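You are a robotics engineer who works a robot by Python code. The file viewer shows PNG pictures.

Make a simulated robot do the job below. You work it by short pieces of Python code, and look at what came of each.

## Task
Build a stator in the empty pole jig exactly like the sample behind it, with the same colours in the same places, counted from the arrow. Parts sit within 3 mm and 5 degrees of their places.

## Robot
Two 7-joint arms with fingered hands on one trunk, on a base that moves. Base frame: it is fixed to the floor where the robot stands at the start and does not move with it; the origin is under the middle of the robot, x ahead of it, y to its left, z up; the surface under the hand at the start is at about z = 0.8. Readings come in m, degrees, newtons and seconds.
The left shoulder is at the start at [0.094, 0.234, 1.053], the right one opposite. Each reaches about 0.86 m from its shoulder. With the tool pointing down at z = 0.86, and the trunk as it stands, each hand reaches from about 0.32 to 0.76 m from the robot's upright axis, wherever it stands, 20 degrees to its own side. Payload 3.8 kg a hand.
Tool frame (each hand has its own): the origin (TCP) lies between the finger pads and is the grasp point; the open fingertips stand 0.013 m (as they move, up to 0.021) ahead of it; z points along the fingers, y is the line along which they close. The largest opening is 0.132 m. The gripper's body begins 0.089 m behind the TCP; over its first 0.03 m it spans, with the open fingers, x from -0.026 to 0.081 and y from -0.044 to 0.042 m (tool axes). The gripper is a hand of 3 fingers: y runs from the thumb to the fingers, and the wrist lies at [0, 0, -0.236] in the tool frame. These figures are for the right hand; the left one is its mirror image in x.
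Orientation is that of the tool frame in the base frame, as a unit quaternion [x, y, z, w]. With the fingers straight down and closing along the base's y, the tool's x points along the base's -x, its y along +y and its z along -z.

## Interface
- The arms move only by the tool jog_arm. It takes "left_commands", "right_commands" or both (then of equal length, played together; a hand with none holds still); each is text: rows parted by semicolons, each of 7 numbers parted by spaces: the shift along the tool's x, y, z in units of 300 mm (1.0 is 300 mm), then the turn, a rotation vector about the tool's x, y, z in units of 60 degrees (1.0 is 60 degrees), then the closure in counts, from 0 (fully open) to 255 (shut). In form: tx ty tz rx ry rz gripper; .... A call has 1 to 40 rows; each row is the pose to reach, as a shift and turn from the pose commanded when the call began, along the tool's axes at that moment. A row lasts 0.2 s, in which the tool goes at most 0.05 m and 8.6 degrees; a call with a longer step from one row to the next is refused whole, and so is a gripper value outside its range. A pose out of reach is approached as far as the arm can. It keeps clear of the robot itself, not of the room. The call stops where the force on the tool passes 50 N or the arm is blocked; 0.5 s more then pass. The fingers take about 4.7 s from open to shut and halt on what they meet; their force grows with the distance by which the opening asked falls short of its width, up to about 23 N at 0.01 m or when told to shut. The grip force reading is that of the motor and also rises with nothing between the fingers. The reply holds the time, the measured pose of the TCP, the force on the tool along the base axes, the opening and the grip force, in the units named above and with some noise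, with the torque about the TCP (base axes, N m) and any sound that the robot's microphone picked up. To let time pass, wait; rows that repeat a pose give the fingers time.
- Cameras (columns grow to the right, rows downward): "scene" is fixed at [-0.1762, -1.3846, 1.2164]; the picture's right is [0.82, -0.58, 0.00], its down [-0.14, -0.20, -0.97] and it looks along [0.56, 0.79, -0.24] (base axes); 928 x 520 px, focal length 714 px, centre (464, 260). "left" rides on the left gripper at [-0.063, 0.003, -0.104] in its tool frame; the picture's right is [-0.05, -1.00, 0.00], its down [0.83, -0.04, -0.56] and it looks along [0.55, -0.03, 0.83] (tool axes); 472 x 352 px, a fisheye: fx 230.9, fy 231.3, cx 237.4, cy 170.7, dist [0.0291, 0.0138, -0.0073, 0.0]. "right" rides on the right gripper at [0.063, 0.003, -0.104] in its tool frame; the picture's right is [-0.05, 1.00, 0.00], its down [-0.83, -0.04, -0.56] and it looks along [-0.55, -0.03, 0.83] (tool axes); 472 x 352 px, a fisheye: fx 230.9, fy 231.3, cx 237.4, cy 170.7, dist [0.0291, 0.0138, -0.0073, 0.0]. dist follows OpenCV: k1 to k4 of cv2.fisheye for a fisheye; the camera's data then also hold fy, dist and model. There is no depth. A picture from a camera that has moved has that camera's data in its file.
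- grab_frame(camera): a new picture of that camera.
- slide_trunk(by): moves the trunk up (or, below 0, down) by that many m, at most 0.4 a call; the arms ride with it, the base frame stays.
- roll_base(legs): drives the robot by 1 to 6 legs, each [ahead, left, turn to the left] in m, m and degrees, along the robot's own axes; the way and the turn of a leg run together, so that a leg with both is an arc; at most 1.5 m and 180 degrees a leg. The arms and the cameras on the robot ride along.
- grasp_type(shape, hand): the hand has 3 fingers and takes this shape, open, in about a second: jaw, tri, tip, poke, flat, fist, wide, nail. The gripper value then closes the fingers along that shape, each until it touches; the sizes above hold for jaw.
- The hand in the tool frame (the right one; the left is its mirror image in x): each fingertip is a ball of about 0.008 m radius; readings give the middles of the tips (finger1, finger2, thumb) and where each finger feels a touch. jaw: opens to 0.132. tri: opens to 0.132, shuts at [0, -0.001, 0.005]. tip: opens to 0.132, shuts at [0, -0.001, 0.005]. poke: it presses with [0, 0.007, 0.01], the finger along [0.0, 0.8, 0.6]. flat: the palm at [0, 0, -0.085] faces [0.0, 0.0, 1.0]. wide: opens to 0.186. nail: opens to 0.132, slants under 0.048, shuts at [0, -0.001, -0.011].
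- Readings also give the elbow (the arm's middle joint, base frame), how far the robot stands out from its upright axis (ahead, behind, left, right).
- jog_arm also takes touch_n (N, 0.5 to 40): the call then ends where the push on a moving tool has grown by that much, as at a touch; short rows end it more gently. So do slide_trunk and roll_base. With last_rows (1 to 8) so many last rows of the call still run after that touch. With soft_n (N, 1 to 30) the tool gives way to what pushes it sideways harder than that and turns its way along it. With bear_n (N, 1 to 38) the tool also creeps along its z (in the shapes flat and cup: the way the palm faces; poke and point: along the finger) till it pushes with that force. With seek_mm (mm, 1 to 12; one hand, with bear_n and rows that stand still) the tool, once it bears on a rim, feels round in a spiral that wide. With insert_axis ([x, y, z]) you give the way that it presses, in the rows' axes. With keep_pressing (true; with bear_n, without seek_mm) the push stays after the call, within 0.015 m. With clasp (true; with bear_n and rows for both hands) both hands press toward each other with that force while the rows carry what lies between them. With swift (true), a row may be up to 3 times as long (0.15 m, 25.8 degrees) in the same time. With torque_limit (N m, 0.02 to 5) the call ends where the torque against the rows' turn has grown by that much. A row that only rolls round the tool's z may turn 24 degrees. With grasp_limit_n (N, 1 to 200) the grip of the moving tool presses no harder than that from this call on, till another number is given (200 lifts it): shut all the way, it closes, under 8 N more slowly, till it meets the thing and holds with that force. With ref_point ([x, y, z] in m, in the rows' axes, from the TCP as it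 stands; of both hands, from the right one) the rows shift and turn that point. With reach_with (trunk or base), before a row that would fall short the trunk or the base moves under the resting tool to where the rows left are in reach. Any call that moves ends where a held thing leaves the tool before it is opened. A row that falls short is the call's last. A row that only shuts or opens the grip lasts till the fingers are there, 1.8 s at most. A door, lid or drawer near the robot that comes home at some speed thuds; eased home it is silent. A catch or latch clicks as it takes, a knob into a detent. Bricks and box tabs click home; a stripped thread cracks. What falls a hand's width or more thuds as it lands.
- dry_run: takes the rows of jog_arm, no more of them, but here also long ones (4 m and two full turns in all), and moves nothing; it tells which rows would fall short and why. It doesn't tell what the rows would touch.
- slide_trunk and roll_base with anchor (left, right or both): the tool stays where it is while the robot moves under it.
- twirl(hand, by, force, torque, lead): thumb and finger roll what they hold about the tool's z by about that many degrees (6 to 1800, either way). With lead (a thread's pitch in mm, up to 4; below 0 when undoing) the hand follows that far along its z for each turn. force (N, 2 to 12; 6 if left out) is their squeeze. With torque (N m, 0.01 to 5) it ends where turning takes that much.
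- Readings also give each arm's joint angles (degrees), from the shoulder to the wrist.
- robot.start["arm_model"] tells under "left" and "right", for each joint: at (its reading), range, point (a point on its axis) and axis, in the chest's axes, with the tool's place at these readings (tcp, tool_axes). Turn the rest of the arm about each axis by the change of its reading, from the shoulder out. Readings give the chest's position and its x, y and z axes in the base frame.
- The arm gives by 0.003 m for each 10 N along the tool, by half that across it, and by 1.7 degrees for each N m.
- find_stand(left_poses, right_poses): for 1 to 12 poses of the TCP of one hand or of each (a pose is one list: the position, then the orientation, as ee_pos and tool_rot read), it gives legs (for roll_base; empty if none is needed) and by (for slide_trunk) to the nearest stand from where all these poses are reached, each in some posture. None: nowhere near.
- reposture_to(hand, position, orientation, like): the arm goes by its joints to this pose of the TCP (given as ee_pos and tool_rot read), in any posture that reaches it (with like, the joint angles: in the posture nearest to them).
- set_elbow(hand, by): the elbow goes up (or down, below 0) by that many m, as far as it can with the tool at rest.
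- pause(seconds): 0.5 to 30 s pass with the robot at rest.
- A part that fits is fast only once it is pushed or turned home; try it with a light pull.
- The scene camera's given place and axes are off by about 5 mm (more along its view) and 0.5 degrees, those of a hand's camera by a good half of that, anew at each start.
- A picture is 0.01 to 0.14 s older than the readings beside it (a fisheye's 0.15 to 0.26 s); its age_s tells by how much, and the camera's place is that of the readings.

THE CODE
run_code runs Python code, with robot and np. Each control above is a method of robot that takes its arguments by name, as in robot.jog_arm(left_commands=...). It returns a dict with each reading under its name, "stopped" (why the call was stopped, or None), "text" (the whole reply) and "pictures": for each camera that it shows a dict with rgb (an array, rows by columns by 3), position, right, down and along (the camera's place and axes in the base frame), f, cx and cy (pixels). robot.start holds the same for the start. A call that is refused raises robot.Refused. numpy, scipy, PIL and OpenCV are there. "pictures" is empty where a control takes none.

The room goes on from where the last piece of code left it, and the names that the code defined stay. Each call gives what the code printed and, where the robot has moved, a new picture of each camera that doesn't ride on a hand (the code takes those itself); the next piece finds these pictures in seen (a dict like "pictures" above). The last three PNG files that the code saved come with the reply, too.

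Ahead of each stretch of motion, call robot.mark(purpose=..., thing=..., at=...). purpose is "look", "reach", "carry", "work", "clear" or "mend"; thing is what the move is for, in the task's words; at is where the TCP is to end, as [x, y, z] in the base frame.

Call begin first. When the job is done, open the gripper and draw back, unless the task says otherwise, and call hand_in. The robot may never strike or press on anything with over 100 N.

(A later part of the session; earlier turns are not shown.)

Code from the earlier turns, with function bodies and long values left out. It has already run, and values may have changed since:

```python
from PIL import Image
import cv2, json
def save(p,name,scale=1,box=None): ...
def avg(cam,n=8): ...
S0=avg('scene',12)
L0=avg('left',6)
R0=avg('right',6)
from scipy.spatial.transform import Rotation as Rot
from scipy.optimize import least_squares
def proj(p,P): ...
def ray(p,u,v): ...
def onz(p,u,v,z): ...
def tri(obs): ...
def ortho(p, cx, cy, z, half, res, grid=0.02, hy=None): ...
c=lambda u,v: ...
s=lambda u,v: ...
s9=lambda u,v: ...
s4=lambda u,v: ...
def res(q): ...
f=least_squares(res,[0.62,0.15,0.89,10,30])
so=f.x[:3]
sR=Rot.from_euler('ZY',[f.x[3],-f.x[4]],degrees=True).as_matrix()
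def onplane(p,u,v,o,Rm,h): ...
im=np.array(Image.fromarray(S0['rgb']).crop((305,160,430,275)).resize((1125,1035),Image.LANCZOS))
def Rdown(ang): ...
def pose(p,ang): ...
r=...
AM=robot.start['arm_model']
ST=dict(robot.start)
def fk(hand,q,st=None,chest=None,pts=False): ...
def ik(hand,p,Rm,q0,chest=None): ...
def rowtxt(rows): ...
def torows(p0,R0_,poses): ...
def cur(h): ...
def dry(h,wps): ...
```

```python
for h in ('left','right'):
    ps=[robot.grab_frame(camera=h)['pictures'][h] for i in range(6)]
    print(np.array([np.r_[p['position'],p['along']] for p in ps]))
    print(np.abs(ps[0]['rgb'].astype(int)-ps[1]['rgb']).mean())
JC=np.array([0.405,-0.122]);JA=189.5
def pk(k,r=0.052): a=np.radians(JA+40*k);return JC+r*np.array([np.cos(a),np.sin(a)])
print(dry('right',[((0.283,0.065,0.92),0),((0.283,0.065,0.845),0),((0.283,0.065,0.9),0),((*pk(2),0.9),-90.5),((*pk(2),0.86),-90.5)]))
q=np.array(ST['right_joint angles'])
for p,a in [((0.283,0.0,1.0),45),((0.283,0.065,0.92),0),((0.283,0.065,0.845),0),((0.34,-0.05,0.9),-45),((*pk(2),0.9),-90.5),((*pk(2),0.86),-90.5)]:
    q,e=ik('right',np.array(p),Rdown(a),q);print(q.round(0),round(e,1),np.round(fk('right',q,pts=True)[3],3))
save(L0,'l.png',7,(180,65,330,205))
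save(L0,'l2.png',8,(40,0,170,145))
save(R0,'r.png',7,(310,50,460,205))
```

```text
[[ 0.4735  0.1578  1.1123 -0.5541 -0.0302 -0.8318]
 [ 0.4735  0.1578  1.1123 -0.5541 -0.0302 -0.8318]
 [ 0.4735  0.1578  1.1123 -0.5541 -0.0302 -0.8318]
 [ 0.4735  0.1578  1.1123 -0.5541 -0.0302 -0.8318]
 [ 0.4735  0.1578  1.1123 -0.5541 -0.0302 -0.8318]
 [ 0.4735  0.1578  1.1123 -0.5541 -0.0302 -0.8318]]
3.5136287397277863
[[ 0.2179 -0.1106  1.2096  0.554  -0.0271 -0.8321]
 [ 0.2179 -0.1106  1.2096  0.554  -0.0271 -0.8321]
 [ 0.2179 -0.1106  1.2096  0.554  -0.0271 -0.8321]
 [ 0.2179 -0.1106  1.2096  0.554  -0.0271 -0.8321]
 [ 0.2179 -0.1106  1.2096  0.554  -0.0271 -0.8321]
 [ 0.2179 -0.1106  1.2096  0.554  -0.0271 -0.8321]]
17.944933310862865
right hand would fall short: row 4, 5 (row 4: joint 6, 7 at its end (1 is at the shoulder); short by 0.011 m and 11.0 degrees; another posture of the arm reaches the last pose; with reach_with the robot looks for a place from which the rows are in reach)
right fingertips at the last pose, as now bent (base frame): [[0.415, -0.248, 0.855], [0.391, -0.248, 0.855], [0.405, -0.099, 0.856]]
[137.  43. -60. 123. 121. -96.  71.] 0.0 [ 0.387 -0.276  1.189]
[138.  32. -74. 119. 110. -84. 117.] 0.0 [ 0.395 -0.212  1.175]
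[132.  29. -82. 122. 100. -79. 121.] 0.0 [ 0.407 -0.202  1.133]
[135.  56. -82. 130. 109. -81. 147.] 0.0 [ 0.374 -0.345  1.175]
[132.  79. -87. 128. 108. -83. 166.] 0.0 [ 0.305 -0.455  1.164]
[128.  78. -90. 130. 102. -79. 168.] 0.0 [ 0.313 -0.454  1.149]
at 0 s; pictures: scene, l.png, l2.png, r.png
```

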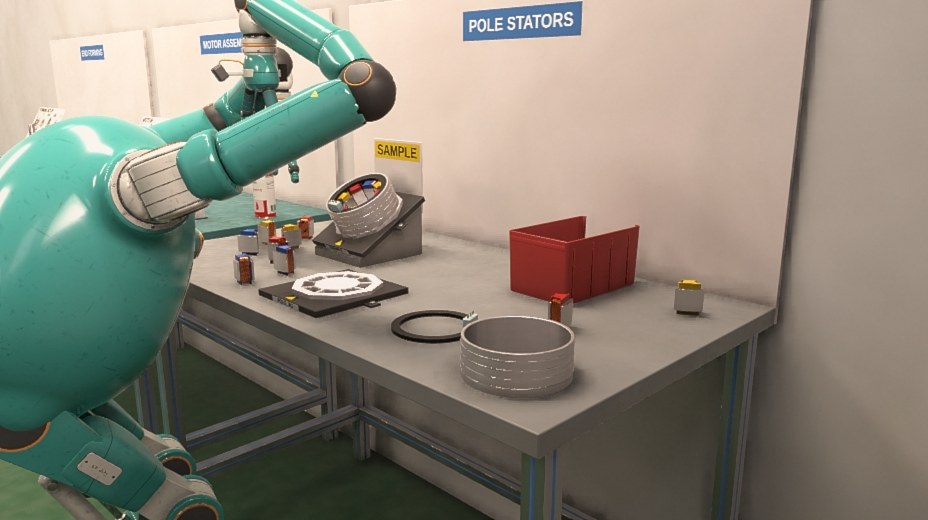

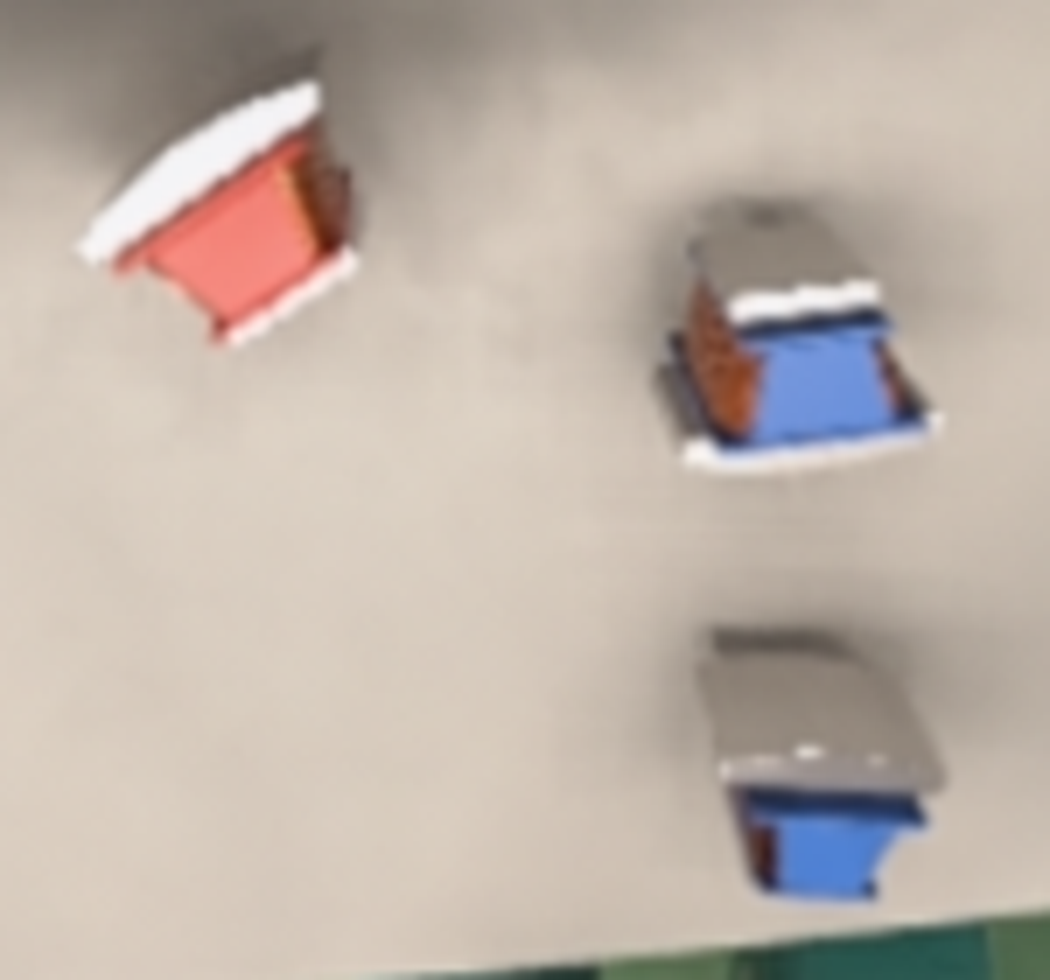

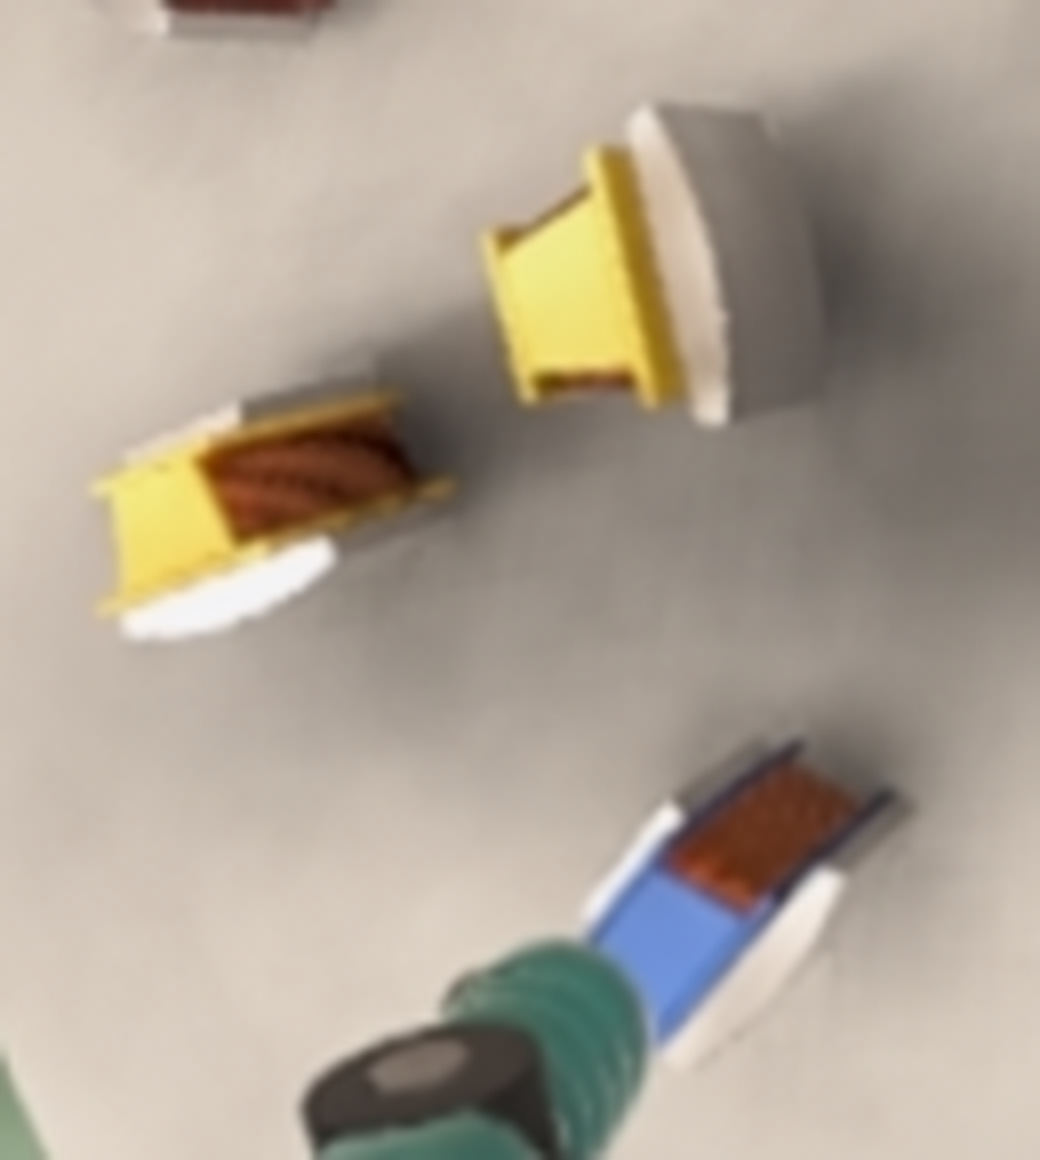

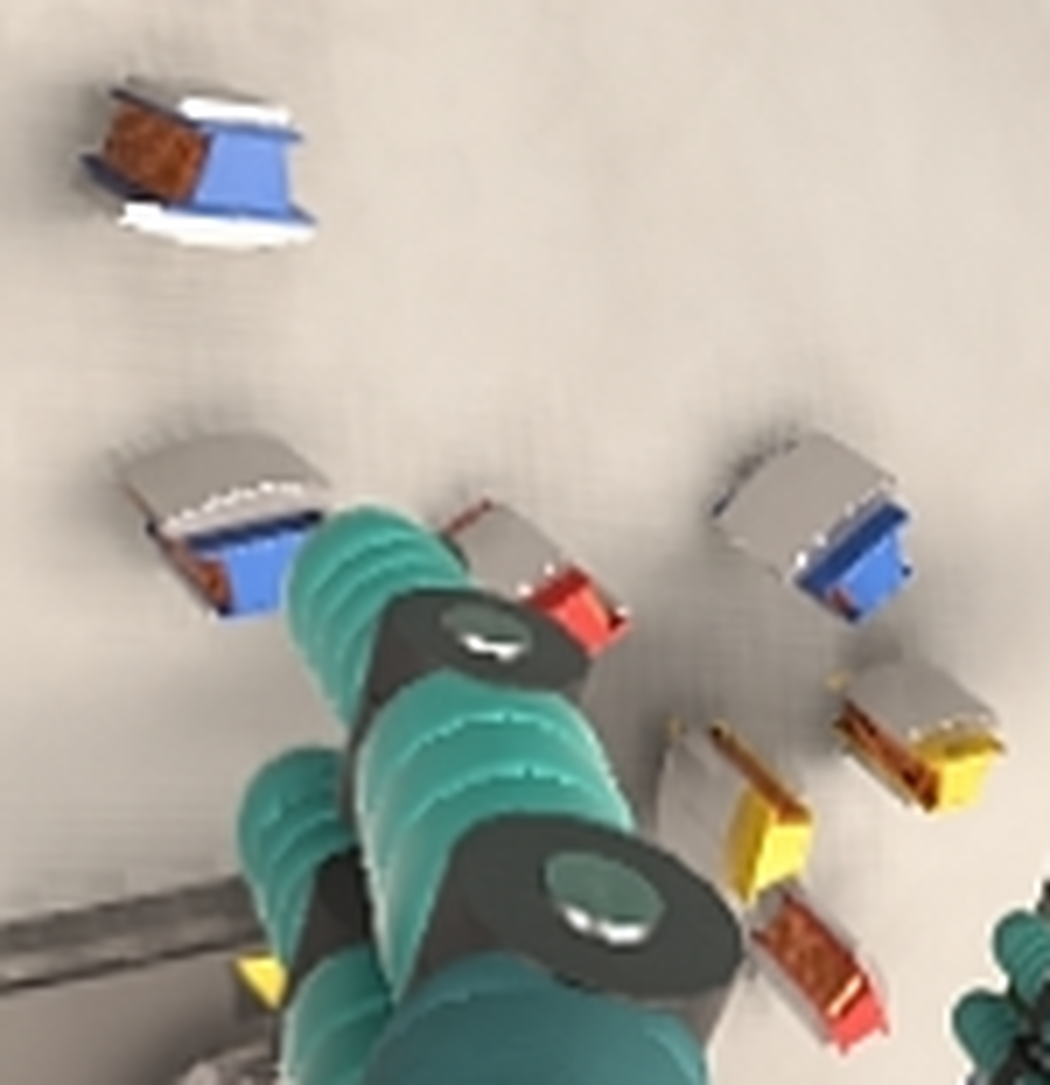

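```python
def drypath(h,a0,wps):
    out=[];p=np.array(ST[h+'_ee_pos']);a=a0
    for q,b in wps:
        q=np.array(q);n=max(1,int(np.ceil(abs(b-a)/45)))
        for i in range(1,n+1): out.append((p+(q-p)*i/n,a+(b-a)*i/n))
        p,a=q,b
    return len(out),dry(h,out).split('\n')[0]
def pp(p,a,k,b): return [((*p,0.92),a),((*p,0.845),a),((*p,0.92),a),((*pk(k),0.92),b),((*pk(k),0.86),b)]
PP=dict(B1=((0.283,0.065),0),B2=((0.38,0.08),188),R1=((0.4,0.185),35),B3=((0.375,0.305),220),Y1=((0.475,0.3),280),Y1m=((0.475,0.3),-80),Y2=((0.45,0.38),185),R2=((0.55,0.385),0))
for h,n,k,b in [('left','B1',2,-90.5),('left','B3',2,269.5),('left','B2',2,269.5),('right','B2',2,269.5),('left','Y1',1,229.5),('left','Y1m',4,-10.5),('left','Y2',7,109.5),('left','R2',3,-50.5),('left','R1',6,69.5),('left','B2',8,149.5),('left','B3',8,149.5)]:
    print(h,n,k,drypath(h,90,pp(*PP[n],k,b)))
```

```text
left B1 2 (8, 'left hand would fall short: row 5, 6, 7, 8 (row 5: the arm would meet the other arm; short by 0.015 m and 5.0 degrees; another posture of the arm reaches the last pose; with reach_with the robot looks for a place from which the rows are in reach)')
left B3 2 (8, 'every row is in reach')
left B2 2 (8, 'every row is in reach')
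right B2 2 (8, 'right hand would fall short: row 3, 4, 5, 7, 8 (row 3: the arm would meet the other arm; short by 0.003 m and 1.0 degrees; another posture of the arm reaches the last pose; with reach_with the robot looks for a place from which the rows are in reach)')
left Y1 1 (10, 'left hand would fall short: row 5, 6, 7, 8 (row 5: joint 6, 7 at its end (1 is at the shoulder); short by 0.004 m and 34.0 degrees; another posture of the arm reaches the last pose; with reach_with the robot looks for a place from which the rows are in reach)')
left Y1m 4 (9, 'left hand would fall short: row 4, 5, 6, 7 (row 4: joint 7 at its end (1 is at the shoulder); short by 0.032 m and 30.0 degrees; another posture of the arm reaches the last pose; with reach_with the robot looks for a place from which the rows are in reach)')
left Y2 7 (8, 'every row is in reach')
left R2 3 (7, 'every row is in reach')
left R1 6 (6, 'every row is in reach')
left B2 8 (7, 'every row is in reach')
left B3 8 (8, 'every row is in reach')
at 0 s; pictures: scene
```

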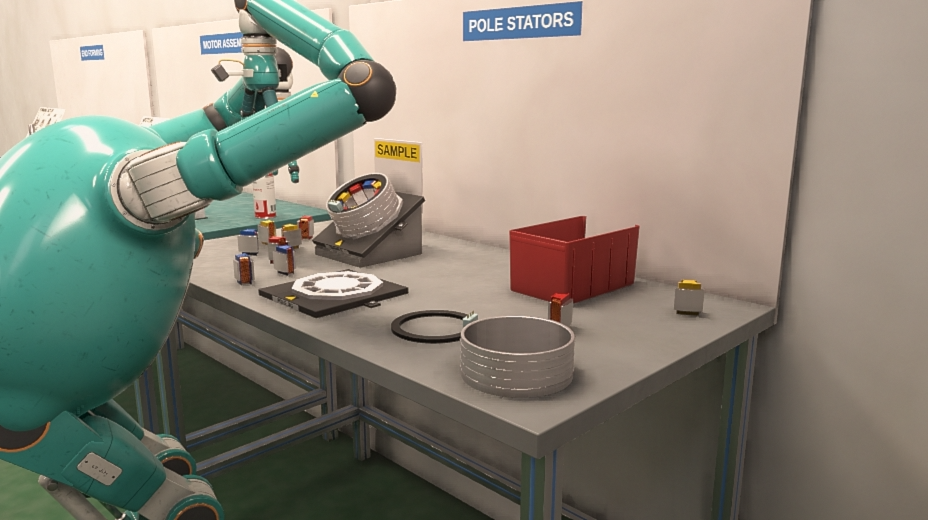

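```python
cr=lambda x0,y0,k:(lambda u,v:(x0+(u+.5)/k-.5,y0+(v+.5)/k-.5))
l7=cr(180,65,7);l8=cr(40,0,8);r7=cr(310,50,7);s8=cr(225,205,8)
print('B1',tri([(L0,*l7(830,856)),(R0,*r7(247,172)),(S0,*s8(135,402))]))
print('B2',tri([(L0,*l7(822,385)),(R0,*r7(275,570)),(S0,*s8(470,338))]))
print('R1',tri([(L0,*l7(243,245)),(S0,*s8(415,260))]))
print('B3',tri([(L0,*l8(662,945)),(R0,*r7(872,570)),(S0,*s8(188,205))]))
print('Y1',tri([(L0,*l8(566,297)),(R0,*r7(780,850)),(S0,*s8(520,165))]))
print('Y2',tri([(L0,*l8(165,520)),(R0,*r7(962,783)),(S0,*s8(335,130))]))
CMD={h:(np.array(ST[h+'_ee_pos']),90.0,0) for h in ('left','right')}
LOG=[]
def gcount(op,full=0.132): return float(np.clip(255*(1-op/full),0,255))
def plan(h,wps,n=None,vmax=0.04,wmax=8.0,blend=0.03):
    # wps: list of (pos, angle); returns a smooth sampled path [(pos,angle)]
    P=np.array([np.r_[CMD[h][0],CMD[h][1]]]+[np.r_[p,a] for p,a in wps],float)
    cost=lambda D:np.maximum(np.linalg.norm(D[:,:3],axis=1)/vmax,np.abs(D[:,3])/wmax)+1e-6
    d=cost(np.diff(P,axis=0));Q=[P[0]]
    for i in range(1,len(P)-1):
        b=min(blend/vmax,d[i-1]/2,d[i]/2);A=P[i]+(P[i-1]-P[i])*b/d[i-1];B=P[i]+(P[i+1]-P[i])*b/d[i]
        for t in np.linspace(0,1,9): Q.append((1-t)**2*A+2*t*(1-t)*P[i]+t*t*B)
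    Q=np.array(Q+[P[-1]]);s_=np.r_[0,np.cumsum(cost(np.diff(Q,axis=0)))]
    m=n or int(np.ceil(s_[-1]+1.6))
    w=np.ones(m)
    if m>=4: w[0]=0.45;w[1]=0.85;w[-1]=0.35;w[-2]=0.75
    u=np.cumsum(w)/w.sum()*s_[-1]
    out=np.stack([np.interp(u,s_,Q[:,j]) for j in range(4)],1)
    return [(o[:3],o[3]) for o in out]
def upd(r):
    for k,v in r.items():
        if k!='pictures': ST[k]=v
    LOG.append({k:v for k,v in r.items() if k!='pictures'})
def yaw(h):
    Rm=cur(h)[1];a=np.degrees(np.arctan2(Rm[1,1],Rm[0,1]));return a+360*round((CMD[h][1]-a)/360)
def brief(h,r=None):
    p,Rm=cur(h)
    print(h,'pos',p,'ang %.1f'%yaw(h),'tilt',np.degrees(Rm[:2,2]).round(1),'F',ST[h+'_contact_force'],'T',ST[h+'_torque'],'open',ST[h+'_opening'],'gf',ST[h+'_gripper_force'],'q',ST[h+'_joint angles'])
def send(paths,grips,dryrun=False,**kw):
    a={}
    for h,pa in paths.items():
        g=grips.get(h,CMD[h][2]);g=[g]*len(pa) if np.isscalar(g) else g
        a[h+'_commands']=rowtxt(torows(CMD[h][0],Rdown(CMD[h][1]),[(p,Rdown(an),gg) for (p,an),gg in zip(pa,g)]));grips[h]=g
    if dryrun: return robot.dry_run(**a)['text'].split('\n')[0]
    r=robot.jog_arm(**a,**kw);upd(r)
    for h,pa in paths.items():
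        CMD[h]=(np.array(pa[-1][0]),pa[-1][1],grips[h][-1])
        if r['stopped'] or 'bear_n' in kw or 'soft_n' in kw: CMD[h]=(cur(h)[0],yaw(h),grips[h][-1])
        brief(h)
    known=set(robot.start)|{'pictures'}
    print('t',r['clock'],'stopped:',r['stopped'],{k:v for k,v in r.items() if k not in known})
    return r
def move(h,wps,g=None,dryrun=False,vmax=0.04,blend=0.03,hold=0,**kw):
    pa=plan(h,wps,vmax=vmax,blend=blend);pa+=[pa[-1]]*hold
    return send({h:pa},{} if g is None else {h:g},dryrun,**kw)
def move2(wl,wr,gl=None,gr=None,dryrun=False,**kw):
    n=max(len(plan('left',wl)),len(plan('right',wr)))
    return send({'left':plan('left',wl,n),'right':plan('right',wr,n)},{k:v for k,v in (('left',gl),('right',gr)) if v is not None},dryrun,**kw)
print(move2([((0.38,0.08,0.905),188)],[((0.43,-0.42,0.99),180)],gcount(0.065),0,dryrun=True))
```

```text
B1 (array([0.27906713, 0.05946127, 0.85987568]), [array([0.9, 1.9]), array([1.7, 0.8]), array([0.9, 1.5])])
B2 (array([0.37886318, 0.08113264, 0.86024191]), [array([0.6, 2.2]), array([1.2, 0.7]), array([1. , 1.1])])
R1 (array([0.39988547, 0.17953951, 0.86408151]), [array([-0.3,  0.7]), array([0.4, 0. ])])
B3 (array([0.37468356, 0.29367972, 0.86124192]), [array([0.8, 1.8]), array([1.5, 0.4]), array([1.3, 1.1])])
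Y1 (array([0.47534346, 0.29453222, 0.86275658]), [array([ 1.5, -0.4]), array([0.8, 1.1]), array([-0.5,  0.6])])
Y2 (array([0.44954103, 0.37266025, 0.86426383]), [array([0.3, 1.8]), array([0.8, 0.3]), array([1.2, 0.6])])
every row is in reach
at 0 s; pictures: scene
```

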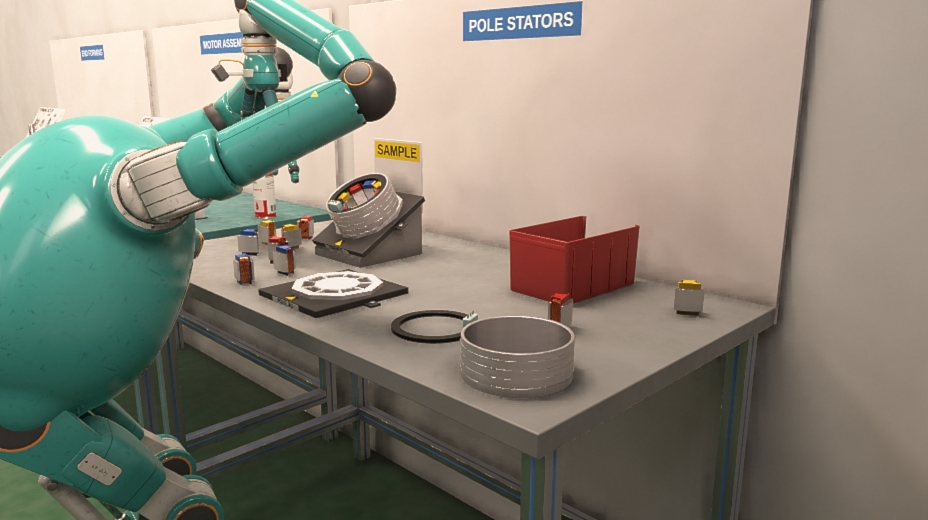

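```python
robot.mark(purpose='reach',thing='blue pole',at=[0.378,0.081,0.905])
r=move2([((0.378,0.081,0.905),188)],[((0.43,-0.42,0.99),180)],gcount(0.065),0)
print(r['text'])
def shot(h,n=5):
    p=avg(h,n)
    if h!='scene':
        p['tcp'],p['Rt']=cur(h);p['hand']=h;p['tips']=np.array(ST[h+'_fingertips']);p['cmd']=CMD[h]
    return p
for p,h in ((L0,'left'),(R0,'right')):
    p['tcp']=np.array(robot.start[h+'_ee_pos']);p['Rt']=Rot.from_quat(robot.start[h+'_tool_rot']).as_matrix();p['hand']=h;p['tips']=np.array(robot.start[h+'_fingertips'])
L1=shot('left');R1=shot('right')
for p in (L0,L1,R0,R1): print(p['Rt'].T@(p['position']-p['tcp']),p['Rt'].T@p['along'],p['Rt'].T@p['right'])
save(L1,'l.png',2.5);save(R1,'r.png',2.5)
```

```text
left pos [0.3776 0.0807 0.9036] ang 188.1 tilt [-0.2 -0.3] F [0.8, -0.7, 0.5] T [0.0, 0.01, -0.04] open 0.0653 gf 0.0 q [123.9, 60.3, -72.0, 126.4, -74.1, 89.5, 102.6]
right pos [ 0.4302 -0.4201  0.9895] ang 180.0 tilt [-0.1 -0.1] F [-0.5, 0.3, 0.3] T [-0.03, 0.03, -0.03] open 0.1318 gf 0.0 q [99.0, 106.9, -48.6, 105.5, 110.3, -104.6, -150.4]
t 3.3 stopped: None {"left joints allow a turn about the tool's z of": [280.0, -70.0], "right joints allow a turn about the tool's z of": [320.0, -20.0]}
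clock: 3.3
left_ee_pos: [0.3776, 0.0807, 0.9036]
left_tool_rot: [0.755, -0.655, 0.0, 0.003]
left_contact_force: [0.8, -0.7, 0.5]
left_torque: [0.0, 0.01, -0.04]
left_opening: 0.0653
left_gripper_force: 0.0
left_shape: jaw
left_fingertips: [[-0.0115, 0.0413, 0.0057], [0.0117, 0.0406, 0.0045], [0.0006, -0.0424, 0.0038]]
left_joint angles: [123.9, 60.3, -72.0, 126.4, -74.1, 89.5, 102.6]
left_elbow: [0.3722, 0.3747, 1.1317]
right_ee_pos: [0.4302, -0.4201, 0.9895]
right_tool_rot: [-0.707, 0.707, 0.0, -0.001]
right_contact_force: [-0.5, 0.3, 0.3]
right_torque: [-0.03, 0.03, -0.03]
right_opening: 0.1318
right_gripper_force: 0.0
right_shape: jaw
right_fingertips: [[0.012, 0.0741, 0.0045], [-0.0123, 0.0736, 0.0056], [0.0001, -0.0751, 0.0038]]
right_joint angles: [99.0, 106.9, -48.6, 105.5, 110.3, -104.6, -150.4]
right_elbow: [0.1668, -0.5375, 1.1434]
left joints allow a turn about the tool's z of: [280.0, -70.0]
right joints allow a turn about the tool's z of: [320.0, -20.0]
trunk travel left (down, up): [-0.349, 0.133]
robot x, y, heading: [-0.0004, 0.0021, 0.0]
stands out: [0.515, 0.28, 0.44, 0.609]
chest position: [0.0465, -0.0009, 1.0491]
chest axes: [[0.8739, 0.0, -0.486], [0.0, 1.0, 0.0001], [0.486, -0.0001, 0.8739]]
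[-0.0616  0.0023 -0.104 ] [ 0.5541 -0.0302  0.8318] [-5.310e-02 -9.986e-01 -8.000e-04]
[-0.06233291  0.00557275 -0.10542183] [ 0.55380977 -0.0321292   0.83204783] [-0.05360417 -0.99855901 -0.00273865]
[ 0.0637      0.00531099 -0.10548959] [-0.554      -0.02876414  0.83204414] [-5.28000000e-02  9.98603203e-01 -6.02796797e-04]
[ 0.06204859  0.00514859 -0.10500516] [-0.55557579 -0.03157579  0.83087118] [-0.05280278  0.99859722  0.00263776]
at 3 s; pictures: scene, l.png, r.png
```

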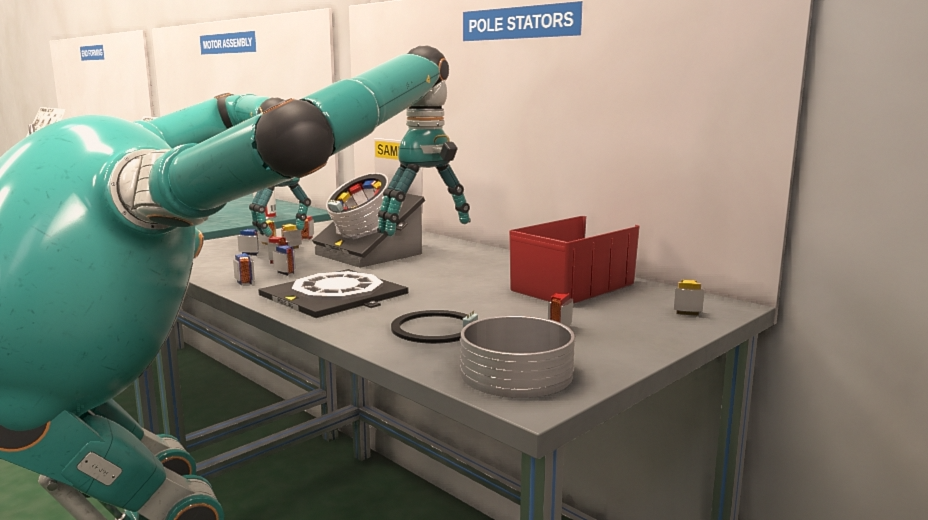

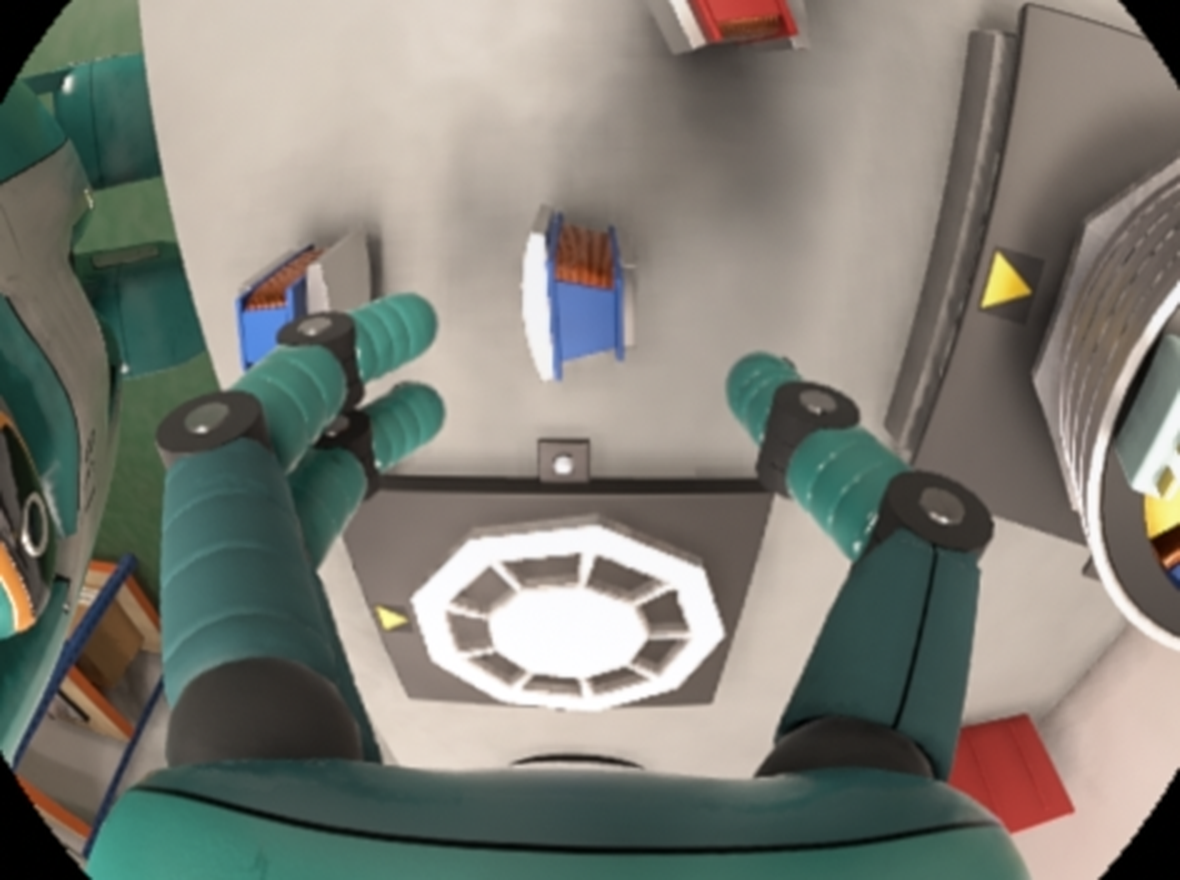

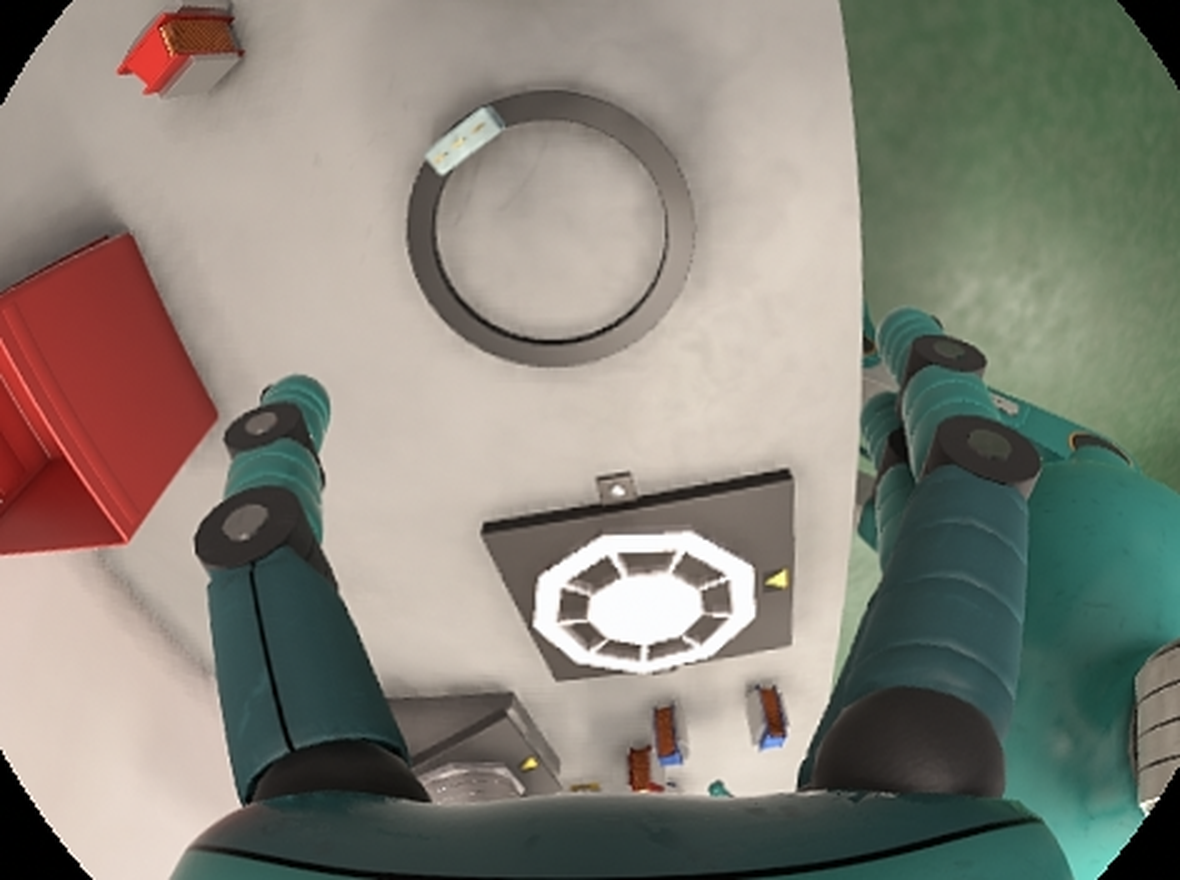

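```python
save(L1,'l.png',12,(190,70,275,160))
save(L1,'l2.png',8,(150,195,300,295))
save(R1,'r.png',14,(35,0,110,50))
import os,shutil;print(os.cpu_count())
```

```text
2
at 3 s; pictures: l.png, l2.png, r.png
```

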